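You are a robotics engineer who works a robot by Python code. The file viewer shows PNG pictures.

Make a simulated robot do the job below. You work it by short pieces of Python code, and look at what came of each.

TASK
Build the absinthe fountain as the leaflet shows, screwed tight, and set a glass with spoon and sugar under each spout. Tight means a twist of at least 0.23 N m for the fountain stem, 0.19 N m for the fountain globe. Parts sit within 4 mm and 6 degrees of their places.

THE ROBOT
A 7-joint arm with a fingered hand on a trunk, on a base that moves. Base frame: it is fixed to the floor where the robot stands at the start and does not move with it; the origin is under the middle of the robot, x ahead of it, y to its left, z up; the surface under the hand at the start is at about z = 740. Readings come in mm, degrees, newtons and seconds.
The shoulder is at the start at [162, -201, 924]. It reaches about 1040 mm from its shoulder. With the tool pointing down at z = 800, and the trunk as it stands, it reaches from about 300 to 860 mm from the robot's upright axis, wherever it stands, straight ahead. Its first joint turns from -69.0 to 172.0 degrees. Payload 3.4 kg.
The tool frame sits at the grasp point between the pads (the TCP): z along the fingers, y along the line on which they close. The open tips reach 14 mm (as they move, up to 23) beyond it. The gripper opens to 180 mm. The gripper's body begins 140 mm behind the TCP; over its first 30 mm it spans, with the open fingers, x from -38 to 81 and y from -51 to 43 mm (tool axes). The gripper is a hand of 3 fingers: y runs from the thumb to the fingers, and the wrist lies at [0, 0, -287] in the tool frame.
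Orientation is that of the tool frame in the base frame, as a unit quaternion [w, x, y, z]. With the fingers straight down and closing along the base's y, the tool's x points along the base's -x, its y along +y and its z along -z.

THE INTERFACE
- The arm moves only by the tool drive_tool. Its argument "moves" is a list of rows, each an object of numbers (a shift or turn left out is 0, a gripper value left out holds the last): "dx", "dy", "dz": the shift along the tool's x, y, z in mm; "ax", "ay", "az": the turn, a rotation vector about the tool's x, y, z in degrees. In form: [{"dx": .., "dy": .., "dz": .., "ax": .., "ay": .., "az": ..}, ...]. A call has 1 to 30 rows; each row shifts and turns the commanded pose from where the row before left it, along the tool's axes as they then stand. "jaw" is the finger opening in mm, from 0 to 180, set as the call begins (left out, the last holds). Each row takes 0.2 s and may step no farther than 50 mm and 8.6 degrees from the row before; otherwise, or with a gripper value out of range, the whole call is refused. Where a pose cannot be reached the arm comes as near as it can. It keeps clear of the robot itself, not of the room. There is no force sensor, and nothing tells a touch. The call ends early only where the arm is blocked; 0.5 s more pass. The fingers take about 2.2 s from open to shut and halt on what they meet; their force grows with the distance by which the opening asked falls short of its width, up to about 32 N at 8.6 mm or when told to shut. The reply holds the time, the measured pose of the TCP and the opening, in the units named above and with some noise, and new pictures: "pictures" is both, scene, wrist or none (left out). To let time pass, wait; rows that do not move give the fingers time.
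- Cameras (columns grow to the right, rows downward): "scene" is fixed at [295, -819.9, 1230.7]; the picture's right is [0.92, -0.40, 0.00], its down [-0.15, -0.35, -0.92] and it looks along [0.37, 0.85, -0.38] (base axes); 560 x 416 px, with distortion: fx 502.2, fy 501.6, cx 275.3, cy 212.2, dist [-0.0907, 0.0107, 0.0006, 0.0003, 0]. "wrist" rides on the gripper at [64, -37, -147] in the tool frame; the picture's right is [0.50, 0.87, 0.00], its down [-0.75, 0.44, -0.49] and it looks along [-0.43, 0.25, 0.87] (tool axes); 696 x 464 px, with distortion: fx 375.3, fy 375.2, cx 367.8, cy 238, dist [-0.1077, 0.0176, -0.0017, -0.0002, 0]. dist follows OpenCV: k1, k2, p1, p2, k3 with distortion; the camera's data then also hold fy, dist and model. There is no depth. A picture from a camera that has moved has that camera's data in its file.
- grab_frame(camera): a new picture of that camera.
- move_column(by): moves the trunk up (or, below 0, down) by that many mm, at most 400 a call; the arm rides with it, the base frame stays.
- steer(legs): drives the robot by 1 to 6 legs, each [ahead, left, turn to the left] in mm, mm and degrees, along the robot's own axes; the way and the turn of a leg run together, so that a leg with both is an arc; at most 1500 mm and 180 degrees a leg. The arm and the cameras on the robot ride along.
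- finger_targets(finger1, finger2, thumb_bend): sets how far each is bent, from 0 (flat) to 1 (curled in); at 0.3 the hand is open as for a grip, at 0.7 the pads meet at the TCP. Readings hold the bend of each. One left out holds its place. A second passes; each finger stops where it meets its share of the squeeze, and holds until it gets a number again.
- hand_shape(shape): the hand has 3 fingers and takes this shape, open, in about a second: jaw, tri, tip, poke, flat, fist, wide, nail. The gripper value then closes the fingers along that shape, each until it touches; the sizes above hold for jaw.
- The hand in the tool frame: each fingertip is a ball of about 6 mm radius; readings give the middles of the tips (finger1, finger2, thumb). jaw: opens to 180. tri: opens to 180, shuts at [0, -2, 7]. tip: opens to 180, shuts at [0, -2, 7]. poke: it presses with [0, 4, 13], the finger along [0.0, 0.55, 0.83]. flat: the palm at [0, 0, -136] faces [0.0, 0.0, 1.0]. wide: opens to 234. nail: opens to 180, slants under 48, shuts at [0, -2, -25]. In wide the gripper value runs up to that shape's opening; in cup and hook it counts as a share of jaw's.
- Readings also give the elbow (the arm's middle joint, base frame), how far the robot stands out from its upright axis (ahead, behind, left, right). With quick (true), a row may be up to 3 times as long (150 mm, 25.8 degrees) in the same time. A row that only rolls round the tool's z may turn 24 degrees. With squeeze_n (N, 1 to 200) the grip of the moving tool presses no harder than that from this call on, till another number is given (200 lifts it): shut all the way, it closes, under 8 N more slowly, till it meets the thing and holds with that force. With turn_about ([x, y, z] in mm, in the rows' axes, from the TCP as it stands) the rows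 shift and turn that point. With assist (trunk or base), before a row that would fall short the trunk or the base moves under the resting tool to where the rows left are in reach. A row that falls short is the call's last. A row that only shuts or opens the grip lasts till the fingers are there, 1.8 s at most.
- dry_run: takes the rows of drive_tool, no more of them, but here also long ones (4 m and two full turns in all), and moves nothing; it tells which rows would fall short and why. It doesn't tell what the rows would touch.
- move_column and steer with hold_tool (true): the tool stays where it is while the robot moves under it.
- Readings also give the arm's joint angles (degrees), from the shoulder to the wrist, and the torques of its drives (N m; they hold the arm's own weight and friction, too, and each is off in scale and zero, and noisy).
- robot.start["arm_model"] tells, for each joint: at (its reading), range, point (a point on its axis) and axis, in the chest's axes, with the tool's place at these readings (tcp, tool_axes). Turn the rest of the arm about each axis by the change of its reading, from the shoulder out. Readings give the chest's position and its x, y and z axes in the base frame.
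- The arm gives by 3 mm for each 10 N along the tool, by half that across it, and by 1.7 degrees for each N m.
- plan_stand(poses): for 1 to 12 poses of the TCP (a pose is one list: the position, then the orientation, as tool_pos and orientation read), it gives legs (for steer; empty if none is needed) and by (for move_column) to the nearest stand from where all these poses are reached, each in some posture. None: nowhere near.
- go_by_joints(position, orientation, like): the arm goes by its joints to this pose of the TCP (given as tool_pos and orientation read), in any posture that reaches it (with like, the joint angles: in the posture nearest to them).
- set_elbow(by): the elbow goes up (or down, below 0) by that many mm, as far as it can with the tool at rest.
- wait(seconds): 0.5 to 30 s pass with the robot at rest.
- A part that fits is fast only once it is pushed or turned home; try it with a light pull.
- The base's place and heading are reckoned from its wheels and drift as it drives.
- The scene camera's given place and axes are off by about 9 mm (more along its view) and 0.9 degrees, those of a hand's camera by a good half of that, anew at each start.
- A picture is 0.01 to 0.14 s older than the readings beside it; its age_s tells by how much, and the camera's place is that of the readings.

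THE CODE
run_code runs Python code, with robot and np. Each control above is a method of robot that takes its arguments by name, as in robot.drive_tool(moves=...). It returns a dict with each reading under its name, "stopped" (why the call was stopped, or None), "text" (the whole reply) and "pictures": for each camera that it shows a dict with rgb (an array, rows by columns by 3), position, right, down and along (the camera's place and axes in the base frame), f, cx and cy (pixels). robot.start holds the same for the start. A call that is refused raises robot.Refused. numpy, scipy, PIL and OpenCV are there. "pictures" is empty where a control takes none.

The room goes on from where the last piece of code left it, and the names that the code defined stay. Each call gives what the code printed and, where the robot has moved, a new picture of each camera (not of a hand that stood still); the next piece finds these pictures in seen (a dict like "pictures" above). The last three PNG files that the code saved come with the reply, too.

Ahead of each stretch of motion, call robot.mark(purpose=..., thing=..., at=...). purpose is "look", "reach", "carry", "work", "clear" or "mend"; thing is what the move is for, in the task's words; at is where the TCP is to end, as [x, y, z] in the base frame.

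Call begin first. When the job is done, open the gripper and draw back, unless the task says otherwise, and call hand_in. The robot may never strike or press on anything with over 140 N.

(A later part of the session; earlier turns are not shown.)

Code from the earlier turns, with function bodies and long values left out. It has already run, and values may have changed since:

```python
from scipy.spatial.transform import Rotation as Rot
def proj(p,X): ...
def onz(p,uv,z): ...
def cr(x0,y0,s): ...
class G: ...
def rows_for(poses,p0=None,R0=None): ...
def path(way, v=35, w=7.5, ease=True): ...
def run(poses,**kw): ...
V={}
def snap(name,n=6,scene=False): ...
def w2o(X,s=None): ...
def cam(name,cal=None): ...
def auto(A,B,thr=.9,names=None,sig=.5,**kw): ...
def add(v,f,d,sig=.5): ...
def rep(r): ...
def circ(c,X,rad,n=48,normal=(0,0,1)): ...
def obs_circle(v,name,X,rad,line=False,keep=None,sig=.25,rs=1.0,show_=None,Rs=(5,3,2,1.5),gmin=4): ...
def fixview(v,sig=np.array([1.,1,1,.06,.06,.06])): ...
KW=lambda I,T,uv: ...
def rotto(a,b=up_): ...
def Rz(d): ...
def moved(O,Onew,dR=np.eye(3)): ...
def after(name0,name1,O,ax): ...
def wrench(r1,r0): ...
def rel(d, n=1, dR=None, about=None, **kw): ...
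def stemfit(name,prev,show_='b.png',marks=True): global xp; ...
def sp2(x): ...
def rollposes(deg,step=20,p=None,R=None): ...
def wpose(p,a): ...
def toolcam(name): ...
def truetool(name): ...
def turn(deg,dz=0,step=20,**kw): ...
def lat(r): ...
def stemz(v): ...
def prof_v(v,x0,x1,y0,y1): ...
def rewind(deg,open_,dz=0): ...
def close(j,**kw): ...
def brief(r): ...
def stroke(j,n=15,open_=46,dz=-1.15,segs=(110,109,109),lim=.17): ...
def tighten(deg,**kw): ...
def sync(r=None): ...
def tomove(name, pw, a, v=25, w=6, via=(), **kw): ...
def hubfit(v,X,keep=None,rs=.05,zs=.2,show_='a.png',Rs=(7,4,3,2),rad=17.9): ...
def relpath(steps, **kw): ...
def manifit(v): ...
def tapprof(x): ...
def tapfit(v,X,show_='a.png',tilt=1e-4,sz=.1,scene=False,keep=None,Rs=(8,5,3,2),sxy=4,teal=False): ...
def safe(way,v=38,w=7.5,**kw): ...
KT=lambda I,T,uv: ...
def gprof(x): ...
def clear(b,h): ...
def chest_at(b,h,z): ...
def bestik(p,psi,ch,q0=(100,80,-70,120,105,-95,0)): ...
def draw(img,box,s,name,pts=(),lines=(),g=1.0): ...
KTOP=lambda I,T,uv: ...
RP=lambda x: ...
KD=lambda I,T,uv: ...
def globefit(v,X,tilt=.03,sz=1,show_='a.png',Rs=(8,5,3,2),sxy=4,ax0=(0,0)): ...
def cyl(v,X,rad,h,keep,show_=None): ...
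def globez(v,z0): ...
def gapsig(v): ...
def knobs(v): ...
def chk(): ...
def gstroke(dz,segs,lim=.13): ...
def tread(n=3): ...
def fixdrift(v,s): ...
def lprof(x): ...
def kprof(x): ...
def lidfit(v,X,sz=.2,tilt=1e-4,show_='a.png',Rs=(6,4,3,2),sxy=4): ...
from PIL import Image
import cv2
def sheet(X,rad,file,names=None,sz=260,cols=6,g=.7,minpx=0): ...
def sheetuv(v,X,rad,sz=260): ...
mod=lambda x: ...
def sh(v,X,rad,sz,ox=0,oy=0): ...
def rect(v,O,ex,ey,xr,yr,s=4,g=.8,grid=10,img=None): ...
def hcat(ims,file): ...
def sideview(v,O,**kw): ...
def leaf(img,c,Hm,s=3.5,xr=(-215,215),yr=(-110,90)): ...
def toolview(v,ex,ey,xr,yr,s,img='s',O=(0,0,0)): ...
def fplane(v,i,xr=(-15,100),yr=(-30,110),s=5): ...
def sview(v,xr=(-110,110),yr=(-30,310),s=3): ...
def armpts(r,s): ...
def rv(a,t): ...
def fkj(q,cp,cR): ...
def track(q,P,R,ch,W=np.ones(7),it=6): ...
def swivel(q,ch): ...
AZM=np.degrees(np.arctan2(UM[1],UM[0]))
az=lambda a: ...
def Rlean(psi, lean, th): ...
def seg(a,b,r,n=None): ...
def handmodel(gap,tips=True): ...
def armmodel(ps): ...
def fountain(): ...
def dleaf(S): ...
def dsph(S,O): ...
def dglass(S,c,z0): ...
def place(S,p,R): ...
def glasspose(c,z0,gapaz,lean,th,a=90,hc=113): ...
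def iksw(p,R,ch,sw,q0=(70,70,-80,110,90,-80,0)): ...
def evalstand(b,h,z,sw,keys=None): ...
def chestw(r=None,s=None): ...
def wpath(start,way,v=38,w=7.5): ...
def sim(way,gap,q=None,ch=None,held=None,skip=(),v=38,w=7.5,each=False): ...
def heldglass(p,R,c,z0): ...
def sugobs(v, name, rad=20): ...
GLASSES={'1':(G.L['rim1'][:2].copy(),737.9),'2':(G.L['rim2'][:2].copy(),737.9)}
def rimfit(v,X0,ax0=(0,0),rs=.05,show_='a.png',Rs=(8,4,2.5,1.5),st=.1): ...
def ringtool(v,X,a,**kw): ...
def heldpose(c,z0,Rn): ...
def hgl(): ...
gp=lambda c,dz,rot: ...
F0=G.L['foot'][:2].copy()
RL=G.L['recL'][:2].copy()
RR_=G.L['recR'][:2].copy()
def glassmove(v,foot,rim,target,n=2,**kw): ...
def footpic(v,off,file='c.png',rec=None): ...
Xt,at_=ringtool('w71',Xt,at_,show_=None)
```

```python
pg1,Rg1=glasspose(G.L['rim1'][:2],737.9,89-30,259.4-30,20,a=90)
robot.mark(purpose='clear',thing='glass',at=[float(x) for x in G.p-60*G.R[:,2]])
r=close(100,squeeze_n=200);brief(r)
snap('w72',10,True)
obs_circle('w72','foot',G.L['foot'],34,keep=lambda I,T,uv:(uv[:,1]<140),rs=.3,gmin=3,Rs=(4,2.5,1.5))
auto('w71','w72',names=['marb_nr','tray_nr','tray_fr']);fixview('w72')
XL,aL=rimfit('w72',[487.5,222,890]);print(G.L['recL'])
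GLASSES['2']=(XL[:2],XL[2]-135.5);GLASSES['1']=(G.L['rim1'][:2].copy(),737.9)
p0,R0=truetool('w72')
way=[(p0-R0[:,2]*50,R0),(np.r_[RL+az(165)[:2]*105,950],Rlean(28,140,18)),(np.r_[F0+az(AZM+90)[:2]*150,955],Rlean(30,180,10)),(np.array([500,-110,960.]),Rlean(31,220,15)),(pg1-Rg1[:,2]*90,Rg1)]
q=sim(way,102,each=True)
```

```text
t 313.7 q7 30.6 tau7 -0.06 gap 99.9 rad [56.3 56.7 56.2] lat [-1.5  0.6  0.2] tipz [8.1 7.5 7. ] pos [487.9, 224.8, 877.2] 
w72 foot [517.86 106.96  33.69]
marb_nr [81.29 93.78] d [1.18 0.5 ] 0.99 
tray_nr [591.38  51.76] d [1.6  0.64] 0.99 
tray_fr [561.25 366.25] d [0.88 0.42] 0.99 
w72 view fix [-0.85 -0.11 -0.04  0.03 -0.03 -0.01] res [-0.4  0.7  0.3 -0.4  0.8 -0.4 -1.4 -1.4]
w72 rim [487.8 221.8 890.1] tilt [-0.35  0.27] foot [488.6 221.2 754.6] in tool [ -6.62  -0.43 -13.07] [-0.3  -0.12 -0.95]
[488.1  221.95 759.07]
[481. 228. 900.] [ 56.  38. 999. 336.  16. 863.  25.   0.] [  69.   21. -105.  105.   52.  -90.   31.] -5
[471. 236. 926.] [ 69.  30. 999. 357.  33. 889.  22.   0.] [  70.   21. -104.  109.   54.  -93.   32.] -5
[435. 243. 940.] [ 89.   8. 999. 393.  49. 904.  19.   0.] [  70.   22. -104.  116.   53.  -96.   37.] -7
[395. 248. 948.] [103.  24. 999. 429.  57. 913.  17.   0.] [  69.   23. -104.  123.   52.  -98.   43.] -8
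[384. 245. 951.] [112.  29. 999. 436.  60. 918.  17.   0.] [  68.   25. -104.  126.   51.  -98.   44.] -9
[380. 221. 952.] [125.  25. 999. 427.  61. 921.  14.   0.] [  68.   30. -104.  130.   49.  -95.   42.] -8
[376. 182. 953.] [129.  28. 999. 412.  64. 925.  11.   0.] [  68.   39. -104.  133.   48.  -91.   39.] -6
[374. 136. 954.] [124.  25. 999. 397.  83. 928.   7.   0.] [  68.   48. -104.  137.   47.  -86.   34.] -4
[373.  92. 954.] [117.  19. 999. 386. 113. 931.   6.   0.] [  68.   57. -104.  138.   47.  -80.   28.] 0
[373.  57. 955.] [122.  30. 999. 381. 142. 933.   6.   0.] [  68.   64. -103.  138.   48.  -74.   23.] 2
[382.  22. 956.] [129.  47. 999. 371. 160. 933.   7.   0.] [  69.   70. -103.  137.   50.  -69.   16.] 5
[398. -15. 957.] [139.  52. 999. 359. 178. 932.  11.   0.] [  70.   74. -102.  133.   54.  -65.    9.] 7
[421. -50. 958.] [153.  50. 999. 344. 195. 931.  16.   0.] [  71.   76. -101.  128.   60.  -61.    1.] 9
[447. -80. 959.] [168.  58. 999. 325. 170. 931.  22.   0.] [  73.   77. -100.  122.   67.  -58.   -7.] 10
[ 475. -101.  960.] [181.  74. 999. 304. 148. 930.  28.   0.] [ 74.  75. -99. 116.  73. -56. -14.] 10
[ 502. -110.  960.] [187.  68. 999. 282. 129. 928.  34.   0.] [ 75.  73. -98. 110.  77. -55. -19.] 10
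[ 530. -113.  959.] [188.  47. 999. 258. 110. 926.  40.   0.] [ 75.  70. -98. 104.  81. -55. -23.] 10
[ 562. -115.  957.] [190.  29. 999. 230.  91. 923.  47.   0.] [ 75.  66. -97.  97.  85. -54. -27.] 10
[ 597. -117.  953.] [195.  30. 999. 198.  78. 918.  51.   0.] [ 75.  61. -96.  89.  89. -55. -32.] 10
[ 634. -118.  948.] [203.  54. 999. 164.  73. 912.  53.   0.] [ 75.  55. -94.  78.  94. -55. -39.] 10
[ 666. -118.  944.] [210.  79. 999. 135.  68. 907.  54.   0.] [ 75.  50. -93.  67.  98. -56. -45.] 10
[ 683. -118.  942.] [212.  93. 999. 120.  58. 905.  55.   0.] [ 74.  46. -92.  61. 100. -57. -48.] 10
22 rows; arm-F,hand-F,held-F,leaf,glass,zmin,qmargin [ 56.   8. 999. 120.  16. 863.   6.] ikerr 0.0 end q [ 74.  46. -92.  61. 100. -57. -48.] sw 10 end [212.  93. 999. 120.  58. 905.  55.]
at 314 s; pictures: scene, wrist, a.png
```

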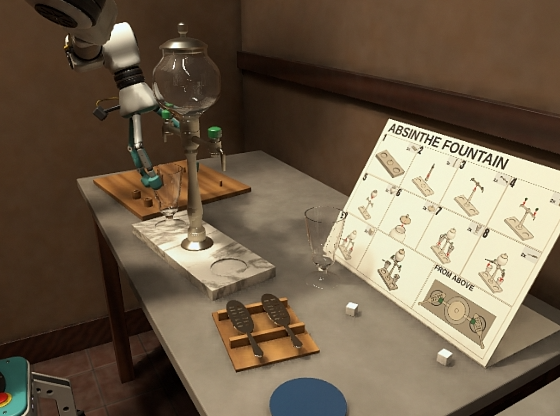

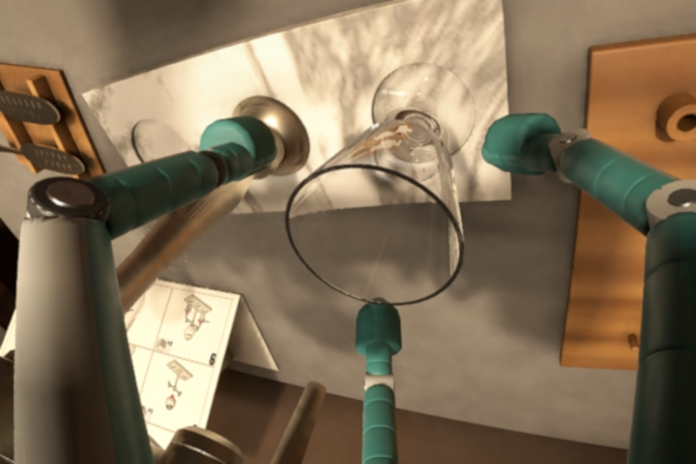

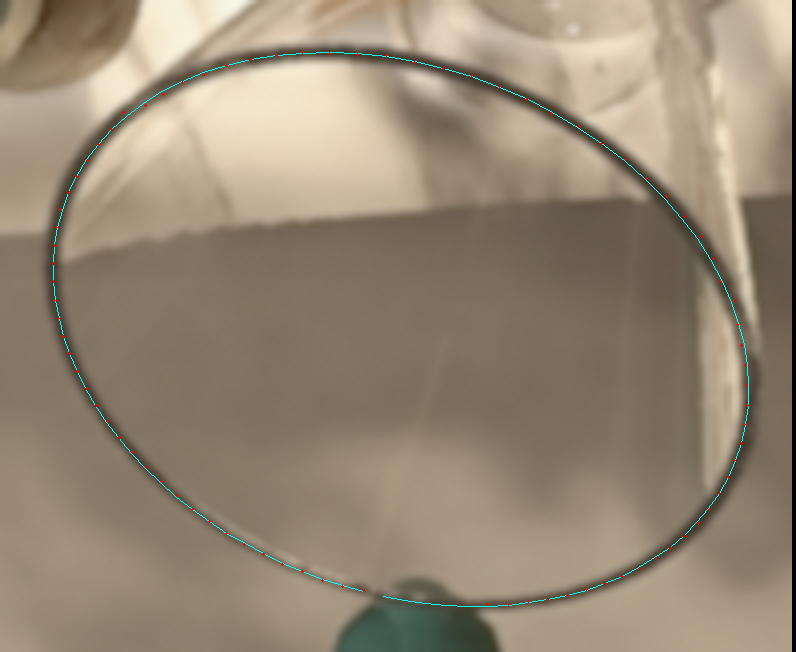

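```python
way=[(p0-R0[:,2]*42,R0),(np.r_[RL+az(128)[:2]*62,928],R0),(np.r_[RL+az(165)[:2]*120,925],Rlean(24,140,18)),(np.r_[F0+az(AZM+90)[:2]*150,915],Rlean(15,175,10)),(np.array([470,-110,935.]),Rlean(20,220,14)),(np.array([570,-140,950.]),Rlean(28,229,18)),(pg1-Rg1[:,2]*88,Rg1)]
q=sim(way,102,each=True)
```

```text
[481. 226. 902.] [ 56.  37. 999. 336.  17. 865.  25.   0.] [  69.   21. -105.  106.   52.  -90.   31.] -4
[468. 248. 923.] [ 70.  34. 999. 366.  30. 886.  22.   0.] [  70.   19. -104.  107.   54.  -93.   33.] -6
[443. 271. 928.] [ 73.  37. 999. 400.  39. 891.  19.   0.] [  69.   17. -104.  110.   54.  -96.   37.] -7
[397. 264. 927.] [ 91.  38. 999. 429.  38. 891.  18.   0.] [  68.   20. -106.  119.   51.  -97.   41.] -8
[372. 252. 925.] [105.  47. 999. 441.  41. 890.  18.   0.] [  67.   23. -107.  124.   48.  -97.   42.] -9
[372. 228. 923.] [119.  37. 999. 428.  34. 890.  17.   0.] [  67.   28. -108.  127.   46.  -93.   38.] -7
[372. 191. 920.] [122.  38. 999. 410.  31. 889.  14.   0.] [  68.   35. -109.  130.   44.  -89.   33.] -5
[372. 146. 917.] [116.  48. 999. 391.  45. 889.  11.   0.] [  68.   44. -110.  133.   43.  -83.   27.] -1
[372. 102. 916.] [103.  40. 999. 375.  74. 889.  10.   0.] [  69.   53. -111.  134.   42.  -77.   19.] 2
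[373.  63. 915.] [103.  41. 999. 366. 106. 891.  10.   0.] [  70.   60. -112.  134.   43.  -71.   12.] 6
[379.  26. 916.] [111.  50. 999. 356. 140. 894.  11.   0.] [  71.   66. -112.  133.   45.  -65.    6.] 9
[394. -13. 920.] [124.  60. 999. 344. 177. 897.  14.   0.] [  72.   71. -111.  130.   50.  -60.   -1.] 11
[414. -49. 924.] [141.  51. 999. 332. 192. 899.  18.   0.] [  74.   74. -110.  126.   56.  -56.   -9.] 13
[438. -81. 929.] [161.  52. 999. 318. 166. 902.  23.   0.] [  76.   76. -109.  121.   64.  -53.  -17.] 14
[ 463. -105.  934.] [179.  66. 999. 301. 145. 905.  29.   0.] [  78.   75. -108.  115.   71.  -51.  -25.] 14
[ 491. -121.  939.] [194.  84. 999. 282. 125. 908.  35.   0.] [  79.   74. -106.  109.   78.  -51.  -29.] 15
[ 527. -134.  946.] [207.  71. 999. 255. 105. 913.  42.   0.] [  80.   70. -105.  101.   86.  -51.  -34.] 15
[ 566. -140.  950.] [218.  55. 999. 225.  88. 915.  44.   0.] [  80.   66. -103.   92.   93.  -52.  -38.] 15
[ 602. -139.  949.] [220.  54. 999. 194.  77. 914.  45.   0.] [  80.   60. -102.   83.   97.  -52.  -41.] 15
[ 639. -133.  947.] [220.  67. 999. 161.  72. 910.  47.   0.] [  79.   54. -100.   74.  100.  -53.  -45.] 15
[ 668. -124.  943.] [216.  83. 999. 133.  68. 906.  48.   0.] [ 78.  49. -99.  65. 103. -54. -48.] 16
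[ 683. -118.  940.] [211.  93. 999. 118.  56. 903.  49.   0.] [ 78.  46. -98.  60. 104. -55. -49.] 16
22 rows; arm-F,hand-F,held-F,leaf,glass,zmin,qmargin [ 56.  34. 999. 118.  17. 865.  10.] ikerr 0.0 end q [ 78.  46. -98.  60. 104. -55. -49.] sw 16 end [211.  93. 999. 118.  56. 903.  49.]
at 314 s; pictures: none, as the robot has not moved
```

```python
sync();ps=path([wpose(*x) for x in way],38,7.5);t=robot.dry_run(moves=rows_for(ps))['text'];print(t[:60])
if t.startswith('every row'):
    robot.mark(purpose='reach',thing='glass',at=[float(x) for x in w2o(pg1)])
    r=run(ps);rep(r)
    snap('w73',8,True)
    x=obs_circle('w73','rim1',G.L['rim1'],35.9,line=True,gmin=2,rs=.5,sig=.25,Rs=(12,6,3,1.5),show_='a.png')
    rimfit('w73',G.L['rim1'],show_=None)
```

```text
every row is in reach
fingertips at the last pose, as now be
t 318.7 world [ 679.83 -119.15  937.31] err [-3.22 -1.36 -2.86] psi 31.3 roterr [-0.1  0.2  0.3] gap 100.0 
  q [76.6, 47.2, -97.1, 62.9, 102.4, -54.3, -47.8] tau [24.36, 2.02, 7.35, -0.2, -0.45, 0.09, -0.03] elbow [268.2, -188.8, 1344.9] 
  tips [[49.5, 26.9, 8.1], [-49.4, 27.8, 7.5], [0.2, -56.2, 7.0]] 
w73 rim1 [704.47 -93.1   35.92]
w73 rim [704.3 -93.2 873.7] tilt [ 0.17 -0.  ] foot [703.9 -93.2 738.2] in tool [-3.81 11.15 72.  ] [-0.05  0.34 -0.94]
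at 319 s; pictures: scene, wrist, a.png
```

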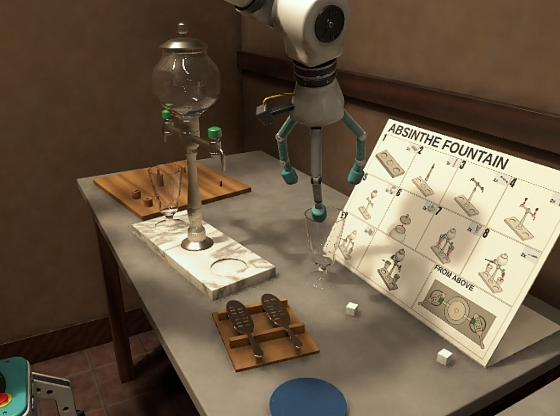

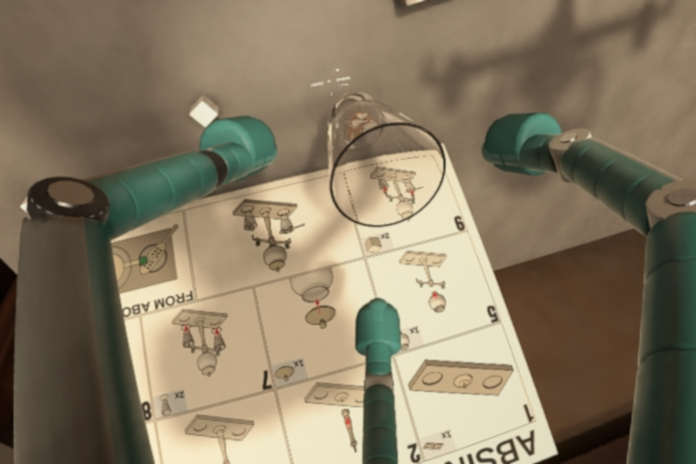

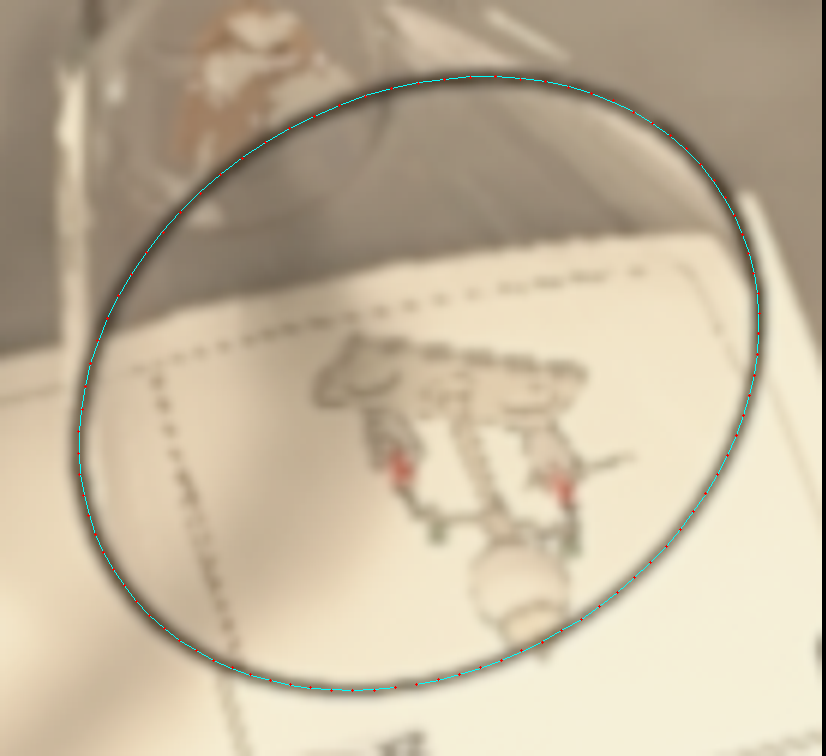

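```python
pt,Rt=truetool('w73');d=pg1-pt+[.3,0,0];q=sim([(pg1,Rg1)],100,v=20)
sync();r=relpath([(d*.85,3,Rg1@Rt.T),(d*.15,1)])
snap('w74',8,True);X,a=rimfit('w74',G.L['rim1'],show_=None);pt,Rt=truetool('w74')
e=(X-pt)-(np.r_[G.L['rim1'][:2],873.4]-pg1);print('err',e)
if np.abs(e).max()<2.6:
    r=close(48,squeeze_n=8);brief(r)
    snap('w75',8,True);Xt,at_=ringtool('w75',Rt.T@(X-pt),Rt.T@a)
```

```text
5 rows; arm-F,hand-F,held-F,leaf,glass,zmin,qmargin [156.  91. 999.  58.  10. 820.  37.] ikerr 0.0 end q [ 69.  32. -93.  39. 106. -53. -60.] sw 19 end [156.  96. 999.  58.  12. 820.  37.]
t 320.1 world [701.79 -93.35 856.97] err [-1.33  2.09 -1.21] psi 31.2 roterr [ 0.04 -0.23  0.15] gap 100.0 
  q [69.5, 35.7, -93.4, 45.4, 103.6, -52.0, -55.4] tau [25.06, 3.48, 5.69, 0.03, -0.44, 0.03, -0.08] elbow [300.5, -129.0, 1285.6] 
  tips [[49.5, 26.9, 8.1], [-49.4, 27.8, 7.5], [0.2, -56.2, 7.0]] 
  dF [ 5.53 -0.5  -1.96  0.37  1.29  0.38]
w74 rim [703.6 -91.3 872.6] tilt [-0.17  0.25] foot [704.  -91.9 737.1] in tool [ -1.41   7.82 -13.74] [-0.06  0.34 -0.94]
err [ 0.28  0.25 -0.29]
t 322.0 q7 -54.6 tau7 0.03 gap 63.6 rad [37.5 36.9 36.9] lat [-0.2 -0.3  0.3] tipz [6.9 7.  7. ] pos [704.3, -91.0, 860.1] 
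w75 rim [703.  -90.8 874. ] tilt [-0.93 -0.43] foot [705.2 -89.7 738.5] in tool [ -1.02   7.43 -14.44] [-0.05  0.32 -0.94]
at 322 s; pictures: scene, wrist, a.png
```

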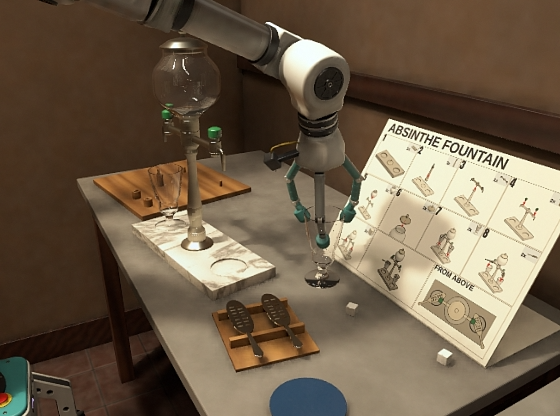

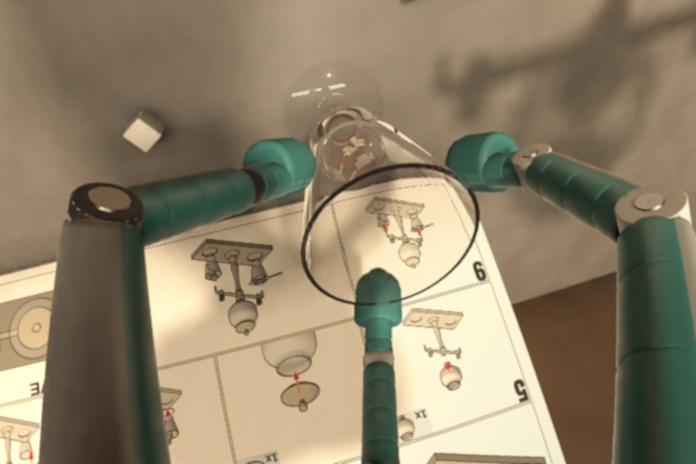

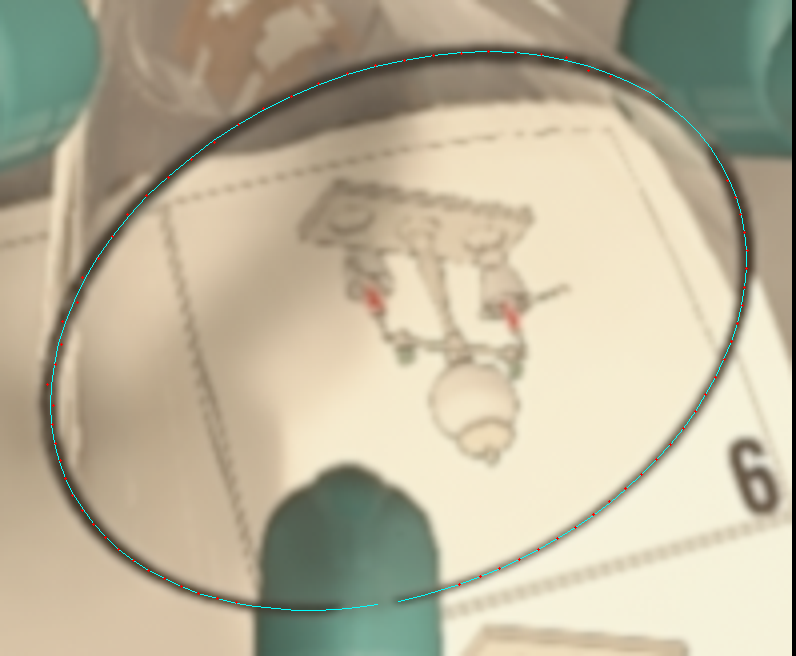

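```python
ZG=754.6
pR,RRg=glasspose(RR_,ZG,89,259.4,20,a=90)
a_meas=at_.copy();at_=Rot.from_rotvec([np.radians(1.2),0,0]).as_matrix()@at_;print(a_meas,at_)
if at_[1]>a_meas[1]: at_=Rot.from_rotvec([np.radians(-1.2),0,0]).as_matrix()@a_meas
gp=lambda c,dz,rot:heldpose(np.array(c,float),ZG+dz,Rz(rot)@RRg)
p0,R0=truetool('w75')
way=[(p0+[-2,0,22],R0),gp([660,-100],26,-20),gp(RR_+az(292)[:2]*85,22,-4),gp(RR_+az(280)[:2]*40,18,0),gp(RR_,13,0)]
q=sim(way,64,held=hgl(),skip=('1',),each=True,v=28);print(at_)
```

```text
[-0.05  0.32 -0.94] [-0.05  0.34 -0.94]
[700. -93. 879.] [169.  96. 143.  40. 276. 759.  49.   0.] [ 71.  38. -95.  51. 103. -53. -52.] 14
[678. -99. 896.] [184.  79. 123.  70. 273. 776.  52.   0.] [ 73.  42. -95.  57. 102. -55. -55.] 14
[ 647. -102.  900.] [190.  60.  99. 100. 264. 780.  51.   0.] [ 74.  47. -96.  65. 101. -56. -58.] 14
[615. -99. 899.] [186.  47.  75. 129. 252. 779.  50.   0.] [ 74.  51. -97.  72. 101. -56. -61.] 14
[586. -94. 897.] [180.  44.  58. 156. 243. 777.  50.   0.] [ 73.  54. -97.  78. 100. -56. -64.] 14
[566. -78. 894.] [163.  42.  42. 173. 226. 775.  49.   0.] [ 73.  56. -98.  83.  98. -56. -64.] 14
[553. -48. 892.] [134.  38.  33. 181. 197. 772.  48.   0.] [ 73.  56. -99.  88.  96. -55. -61.] 14
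[549. -25. 889.] [111.  37.  42. 183. 173. 769.  47.   0.] [  73.   55. -100.   91.   93.  -53.  -57.] 13
[548. -13. 887.] [ 98.  27.  48. 182. 161. 768.  47.   0.] [  73.   55. -100.   92.   92.  -53.  -55.] 13
9 rows; arm-F,hand-F,held-F,leaf,glass,zmin,qmargin [ 98.  27.  33.  40. 161. 759.  47.] ikerr 0.0 end q [  73.   55. -100.   92.   92.  -53.  -55.] sw 13 end [ 98.  27.  48. 182. 161. 768.  47.]
[-0.05  0.3  -0.95]
at 322 s; pictures: none, as the robot has not moved
```

```python
robot.mark(purpose='carry',thing='glass',at=[float(x) for x in w2o(pR)])
r=safe(way,v=28)
snap('w76',10,True);Xo,ao=Xt,a_meas;Xt,at_=ringtool('w76',Xt,at_,show_=None);print(Xt-Xo,np.degrees(at_-ao))
footpic('w76',[0,0,0],rec=G.L['recR'])
c=cam('w76');draw(c['rgb'],(150,0,696,260),3,'b.png',pts=list(proj(c,[G.L[k] for k in ['marb_nr','marb_fr','marb_nl','rack_a','rack_d']])),lines=[circ(c,G.L['recR'],34),circ(c,G.L['foot'],34)]);
```

```text
t 325.0 world [548.11 -12.99 886.73] err [ 0.46 -0.33 -0.33] psi 0.8 roterr [ 0.05  0.2  -0.19] gap 63.6 
  q [73.5, 54.7, -100.9, 91.7, 92.5, -52.9, -55.3] tau [20.95, 3.49, 9.32, 1.69, -0.55, 0.32, -0.03] elbow [231.8, -225.3, 1329.4] 
  tips [[32.7, 18.2, 7.0], [-31.8, 18.7, 7.0], [0.3, -36.9, 7.0]] 
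w76 rim [548.4 -10.7 902.7] tilt [0.24 0.24] foot [547.9 -11.3 767.2] in tool [ -1.06   6.99 -14.54] [-0.05  0.31 -0.95]
[-0.05 -0.44 -0.1 ] [-0.1  -0.97 -0.32]
foot [547.87 -11.31 767.23]
at 325 s; pictures: scene, wrist, c.png, b.png
```

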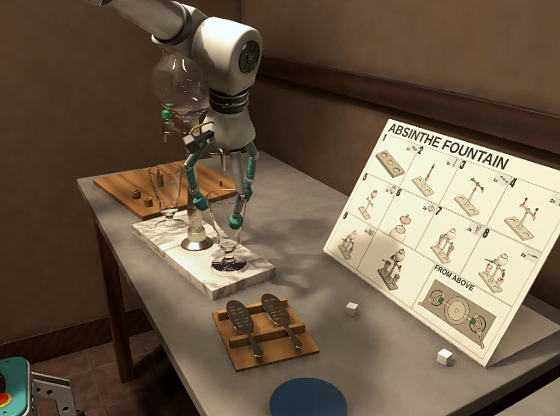

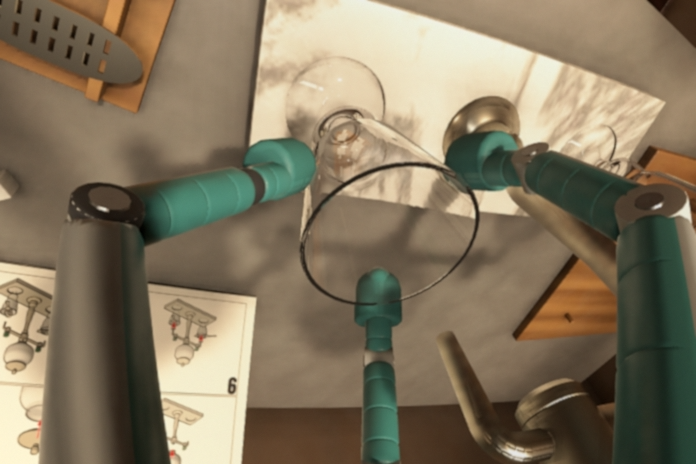

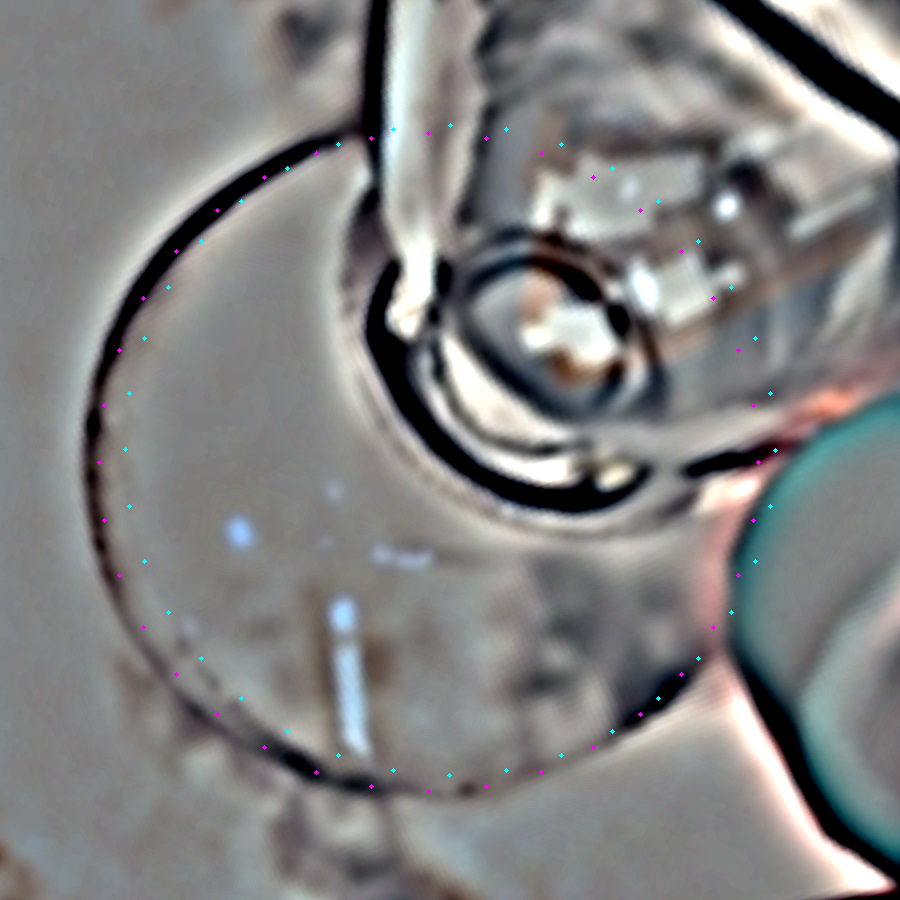

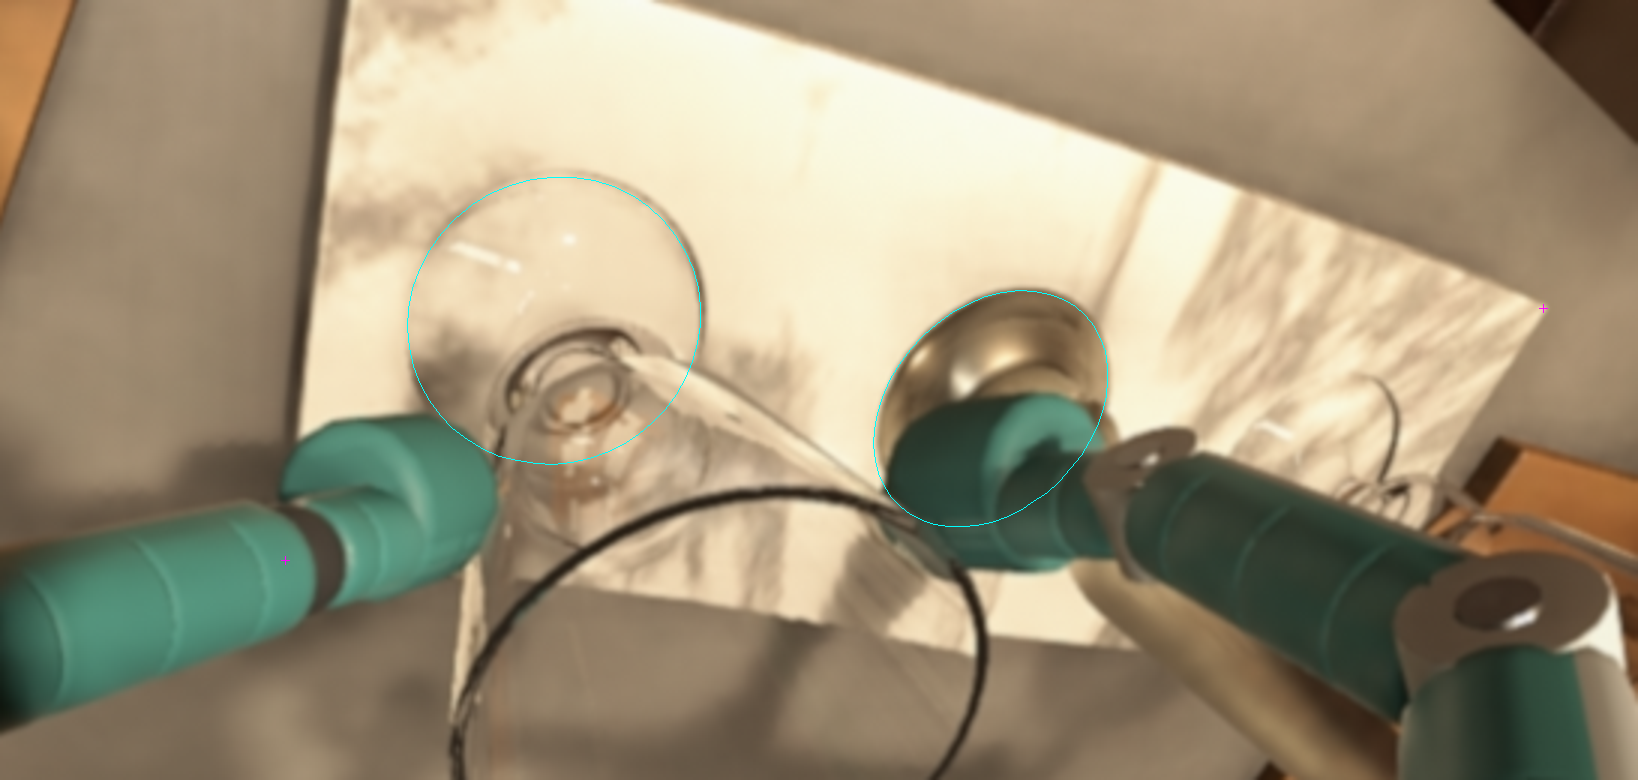

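```python
obs_circle('w76','recR',G.L['recR'],34,line=True,keep=lambda I,T,uv:(uv[:,1]<125),rs=.1,gmin=2,Rs=(3,2,1.5),show_='a.png')
obs_circle('w76','foot',G.L['foot'],34,keep=lambda I,T,uv:(uv[:,1]<135),rs=.1,gmin=3,Rs=(4,2.5,1.5))
add('w76',cr(150,0,3),{'marb_nl':(1549,306)},.6);auto('w64','w76',names=['rack_d']);fixview('w76')
Xt,at_=ringtool('w76',Xt,at_,show_=None);ft=footpic('w76',[-1.1,0,0],rec=G.L['recR'])
```

```text
w76 recR [547.13  -9.95  34.18]
w76 foot [517.01 105.97  33.98]
rack_d [137.43 113.16] d [ 1.24 -0.24] 0.76 skip
w76 view fix [-0.34  0.29  0.95 -0.01 -0.03 -0.  ] res [-0.1 -0.   0.3  0.1 -1.4  0.1]
w76 rim [549.3 -10.6 902.2] tilt [0.32 0.23] foot [548.5 -11.2 766.7] in tool [ -1.05   6.93 -14.61] [-0.05  0.31 -0.95]
foot [547.45 -11.17 766.7 ]
at 325 s; pictures: a.png, c.png
```

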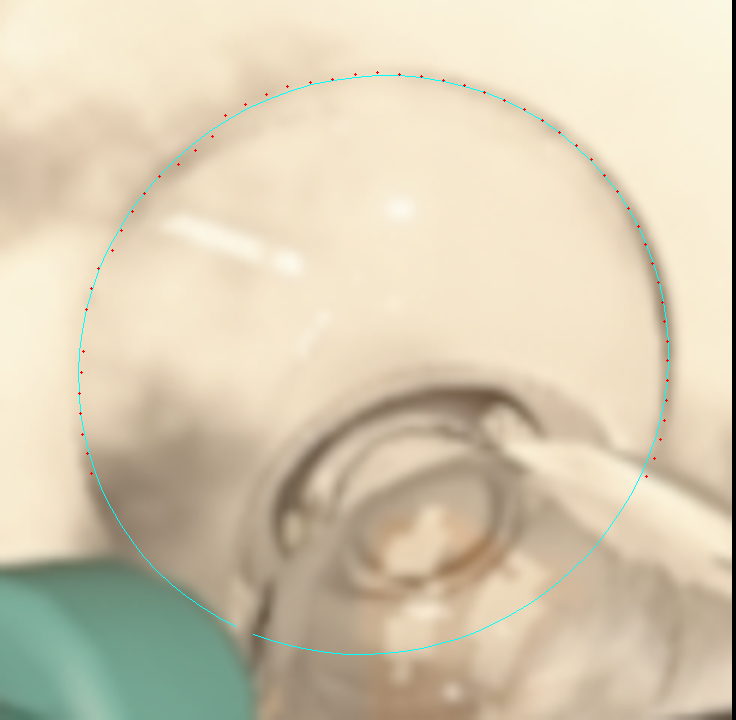

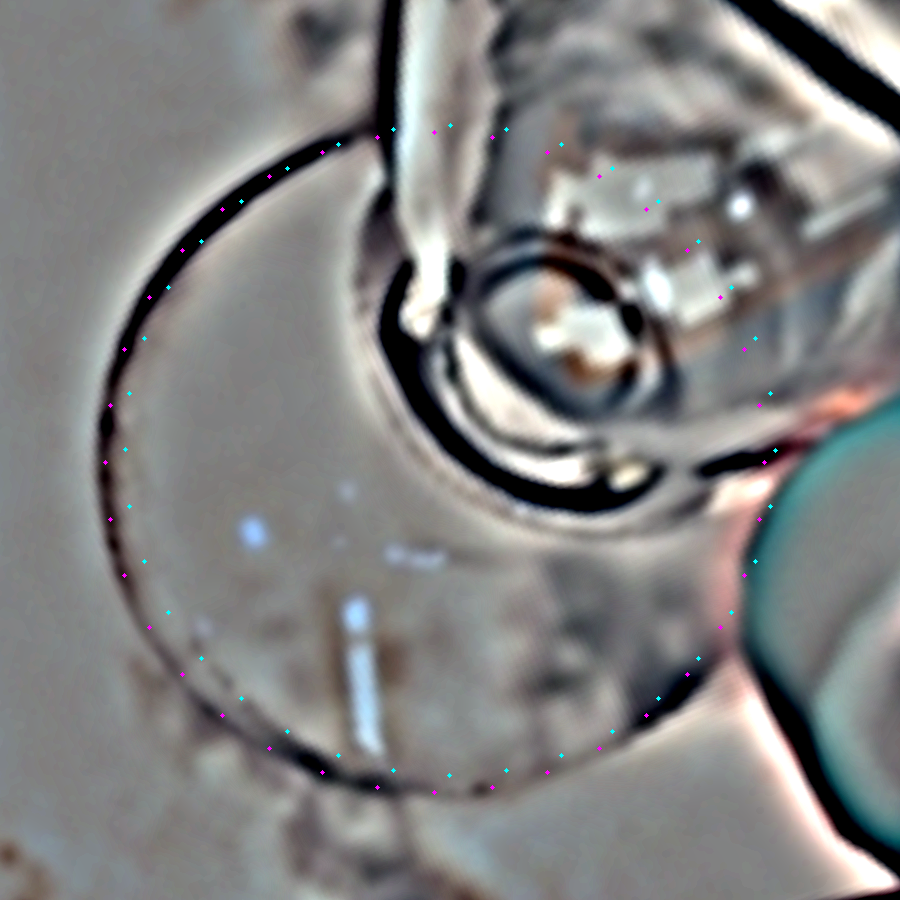

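```python
r=relpath([([.3,.9,-6],1),([0,0,-4.3],1),([0,0,-2.0],1)])
snap('w77',10,True)
obs_circle('w77','foot',G.L['foot'],34,keep=lambda I,T,uv:(uv[:,1]<138),rs=.1,gmin=3,Rs=(4,2.5,1.5))
auto('w76','w77',names=['marb_nl']);fixview('w77')
Xt,at_=ringtool('w77',Xt,at_,show_=None)
hcat([draw(V[v][0]['rgb'],(200,235,260,285),12,None) for v in('s_w76','s_w77')],'b.png')
```

```text
t 325.9 world [550.05 -13.2  877.  ] err [ 2.1  -1.43  2.24] psi 0.8 roterr [ 0.09  0.1  -0.21] gap 63.5 
  q [72.6, 53.9, -100.8, 90.3, 92.4, -52.2, -55.9] tau [18.22, 3.18, 8.18, 0.33, -0.85, 0.34, -0.05] elbow [233.3, -221.8, 1324.5] 
  tips [[34.2, 18.7, 7.6], [-32.1, 19.5, 7.6], [0.3, -36.9, 7.0]] 
  dF [-3.99  0.58  6.53 -0.16 -0.58 -0.21]
w77 foot [517.23 104.74  33.98]
marb_nl [675.67 103.49] d [ 0.28 -1.28] 0.99 
w77 view fix [ 0.66  0.47  1.31 -0.02 -0.01  0.01] res [ 0.4  0.  -1.1  0.2]
w77 rim [550.4  -9.1 893.7] tilt [-0.01  0.53] foot [550.4 -10.4 758.2] in tool [ -0.44   7.84 -15.53] [-0.05  0.31 -0.95]
at 326 s; pictures: scene, wrist, b.png
```

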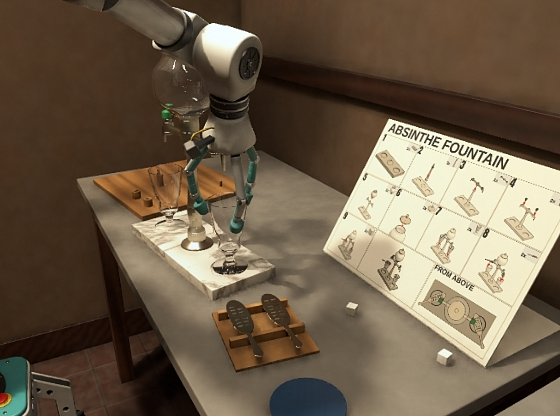

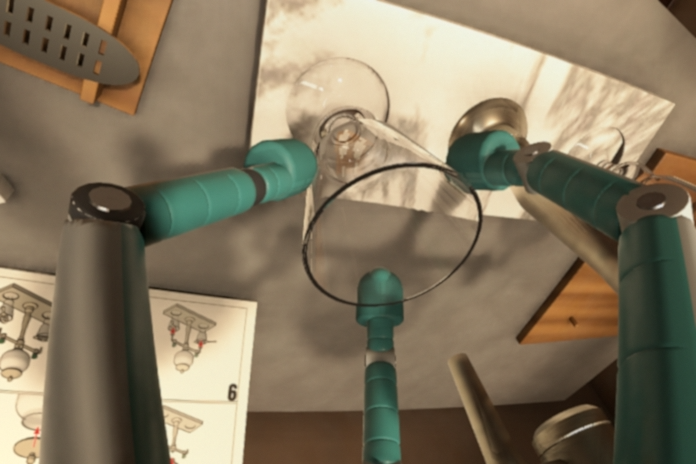

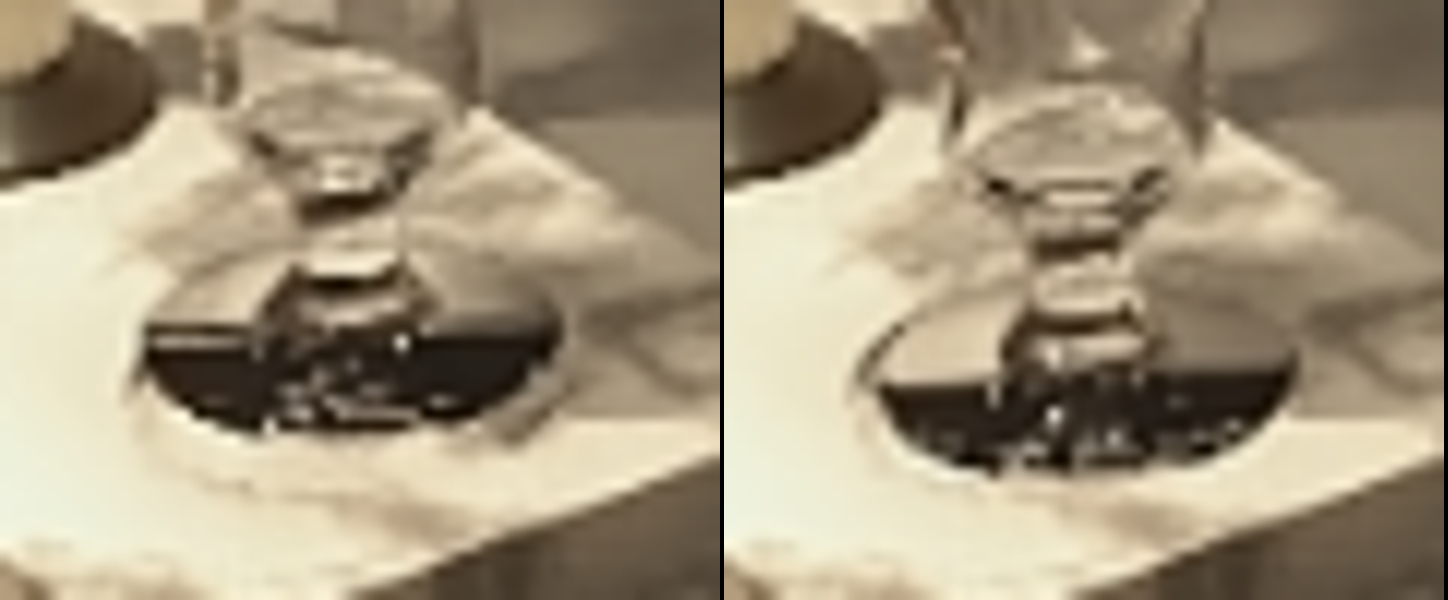

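```python
sc=cam('s_w77')
def sfoot(v,X):
    im=rect(v,X,[1,0,0],[0,1,0],(-50,50),(-50,50),s=7,g=1,grid=0)
    for a in range(0,360,10):
        cv2.circle(im,(int(350+7*32.6*az(a)[0]),int(350-7*32.6*az(a)[1])),2,(0,255,255),-1)
        q=onz(sc,proj(sc,G.L['recR']+34*az(a))[0],X[2])-X;cv2.circle(im,(int(350+7*q[0]),int(350-7*q[1])),2,(255,0,255),-1)
    return im
hcat([sfoot('s62',G.L['recR']),sfoot('s_w77',np.r_[G.L['recR'][:2],759.5])],'a.png')
obs_circle('w77','recR',G.L['recR'],34,line=True,keep=lambda I,T,uv:(uv[:,1]<125),rs=.1,gmin=2,Rs=(3,2,1.5),show_='b.png');fixview('w77')
Xt,at_=ringtool('w77',Xt,at_,show_=None);footpic('w77',[0,0,0],rec=G.L['recR'])
```

```text
w77 recR [547.74  -9.95  33.98]
w77 view fix [ 0.57  0.61  1.18 -0.01 -0.01 -0.01] res [ 0.6 -0.3 -1.2  0.2 -0.1  0.3]
w77 rim [550.4  -9.2 893.9] tilt [0.   0.53] foot [550.4 -10.5 758.4] in tool [ -0.44   7.84 -15.53] [-0.05  0.31 -0.95]
foot [550.43 -10.48 758.36]
at 326 s; pictures: a.png, b.png, c.png
```

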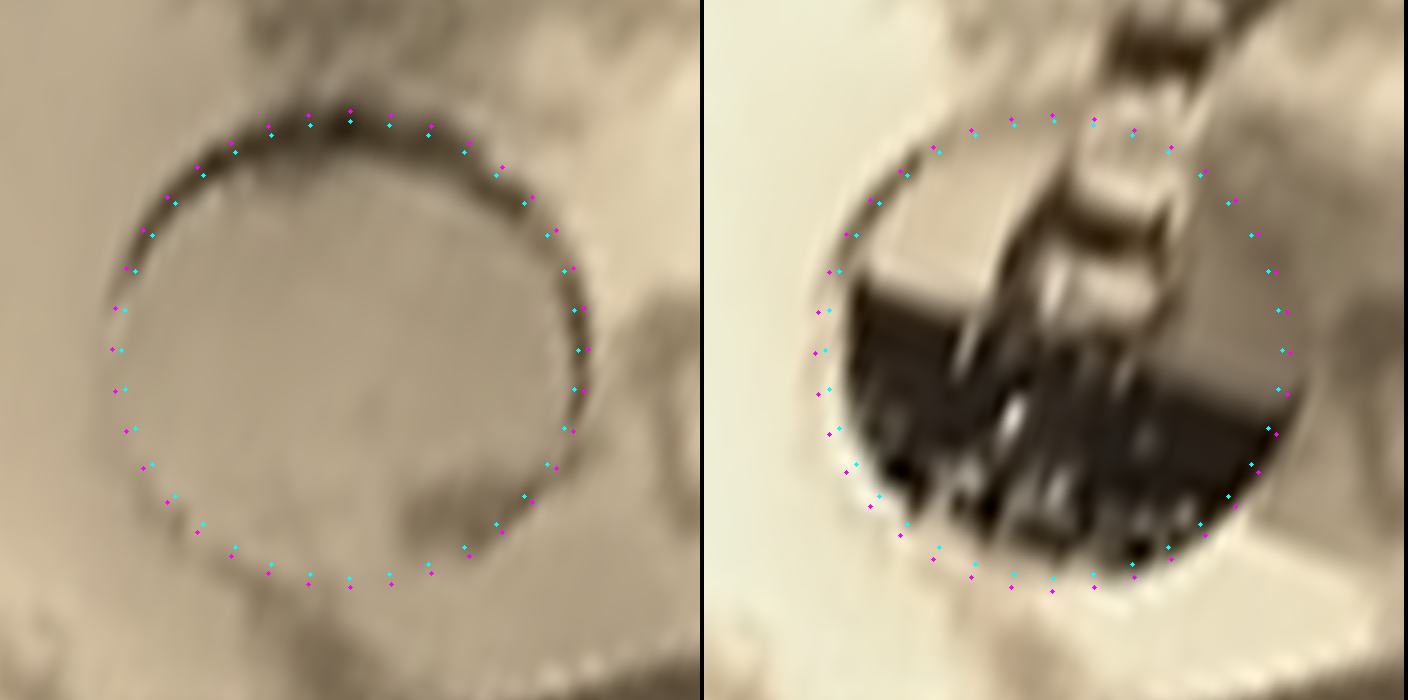

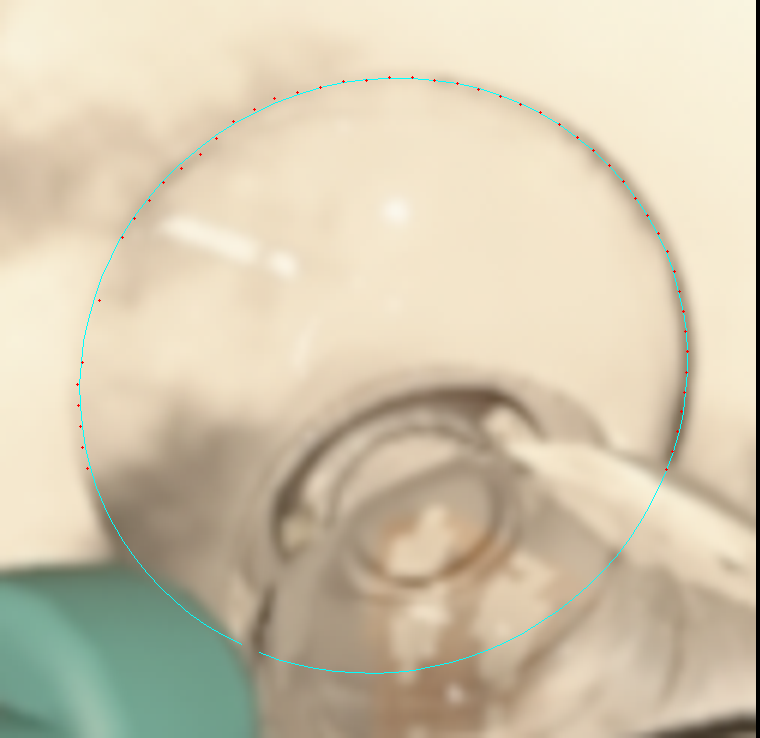

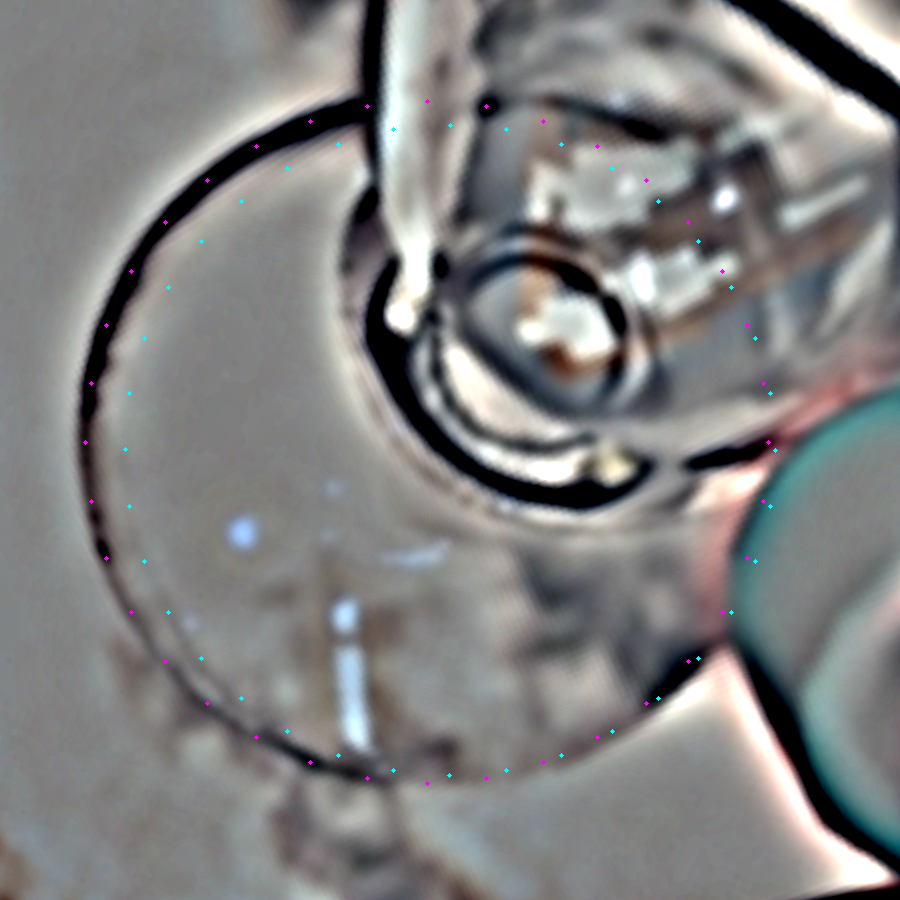

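```python
robot.mark(purpose='mend',thing='glass',at=[float(x) for x in w2o(pR)])
r=relpath([([-.4,0,3.8],1),([-1.6,.4,1.0],1)])
snap('w78',10,True)
def relR(v,prev):
    obs_circle(v,'foot',G.L['foot'],34,keep=lambda I,T,uv:(uv[:,1]<138),rs=.1,gmin=3,Rs=(4,2.5,1.5))
    obs_circle(v,'recR',G.L['recR'],34,line=True,keep=lambda I,T,uv:(uv[:,1]<125),rs=.1,gmin=2,Rs=(3,2,1.5))
    auto(prev,v,names=['marb_nl']);fixview(v)
relR('w78','w77');Xt,at_=ringtool('w78',Xt,at_,show_=None)
hcat([sfoot('s_w77',np.r_[G.L['recR'][:2],759.5]),sfoot('s_w78',np.r_[G.L['recR'][:2],760.5])],'a.png');print(G.L['recR'])
```

```text
t 326.7 world [549.46 -12.79 880.11] err [ 3.51 -1.42  0.55] psi 0.9 roterr [ 0.13  0.03 -0.15] gap 63.9 
  q [72.7, 54.2, -100.8, 90.9, 92.1, -52.4, -55.5] tau [22.25, 4.13, 9.76, 1.61, -0.61, 0.34, -0.03] elbow [231.7, -224.2, 1326.8] 
  tips [[33.0, 18.8, 6.9], [-33.7, 18.1, 6.6], [0.3, -36.9, 7.0]] 
  dF [ 4.63  0.22 -8.76  0.08  0.7   0.24]
w78 foot [518.31 106.53  34.02]
w78 recR [548.22 -10.04  33.98]
marb_nl [673.51 104.47] d [1.1  1.13] 0.98 
w78 view fix [ 0.18 -0.77  1.32  0.01 -0.01 -0.06] res [ 0.3 -0.5  0.   0.6 -1.1 -0.6]
w78 rim [549.6 -10.4 895.1] tilt [-0.16 -0.26] foot [550.   -9.7 759.6] in tool [ -1.03   6.73 -15.08] [-0.05  0.3  -0.95]
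[547.91  -9.99 759.2 ]
at 327 s; pictures: scene, wrist, a.png
```

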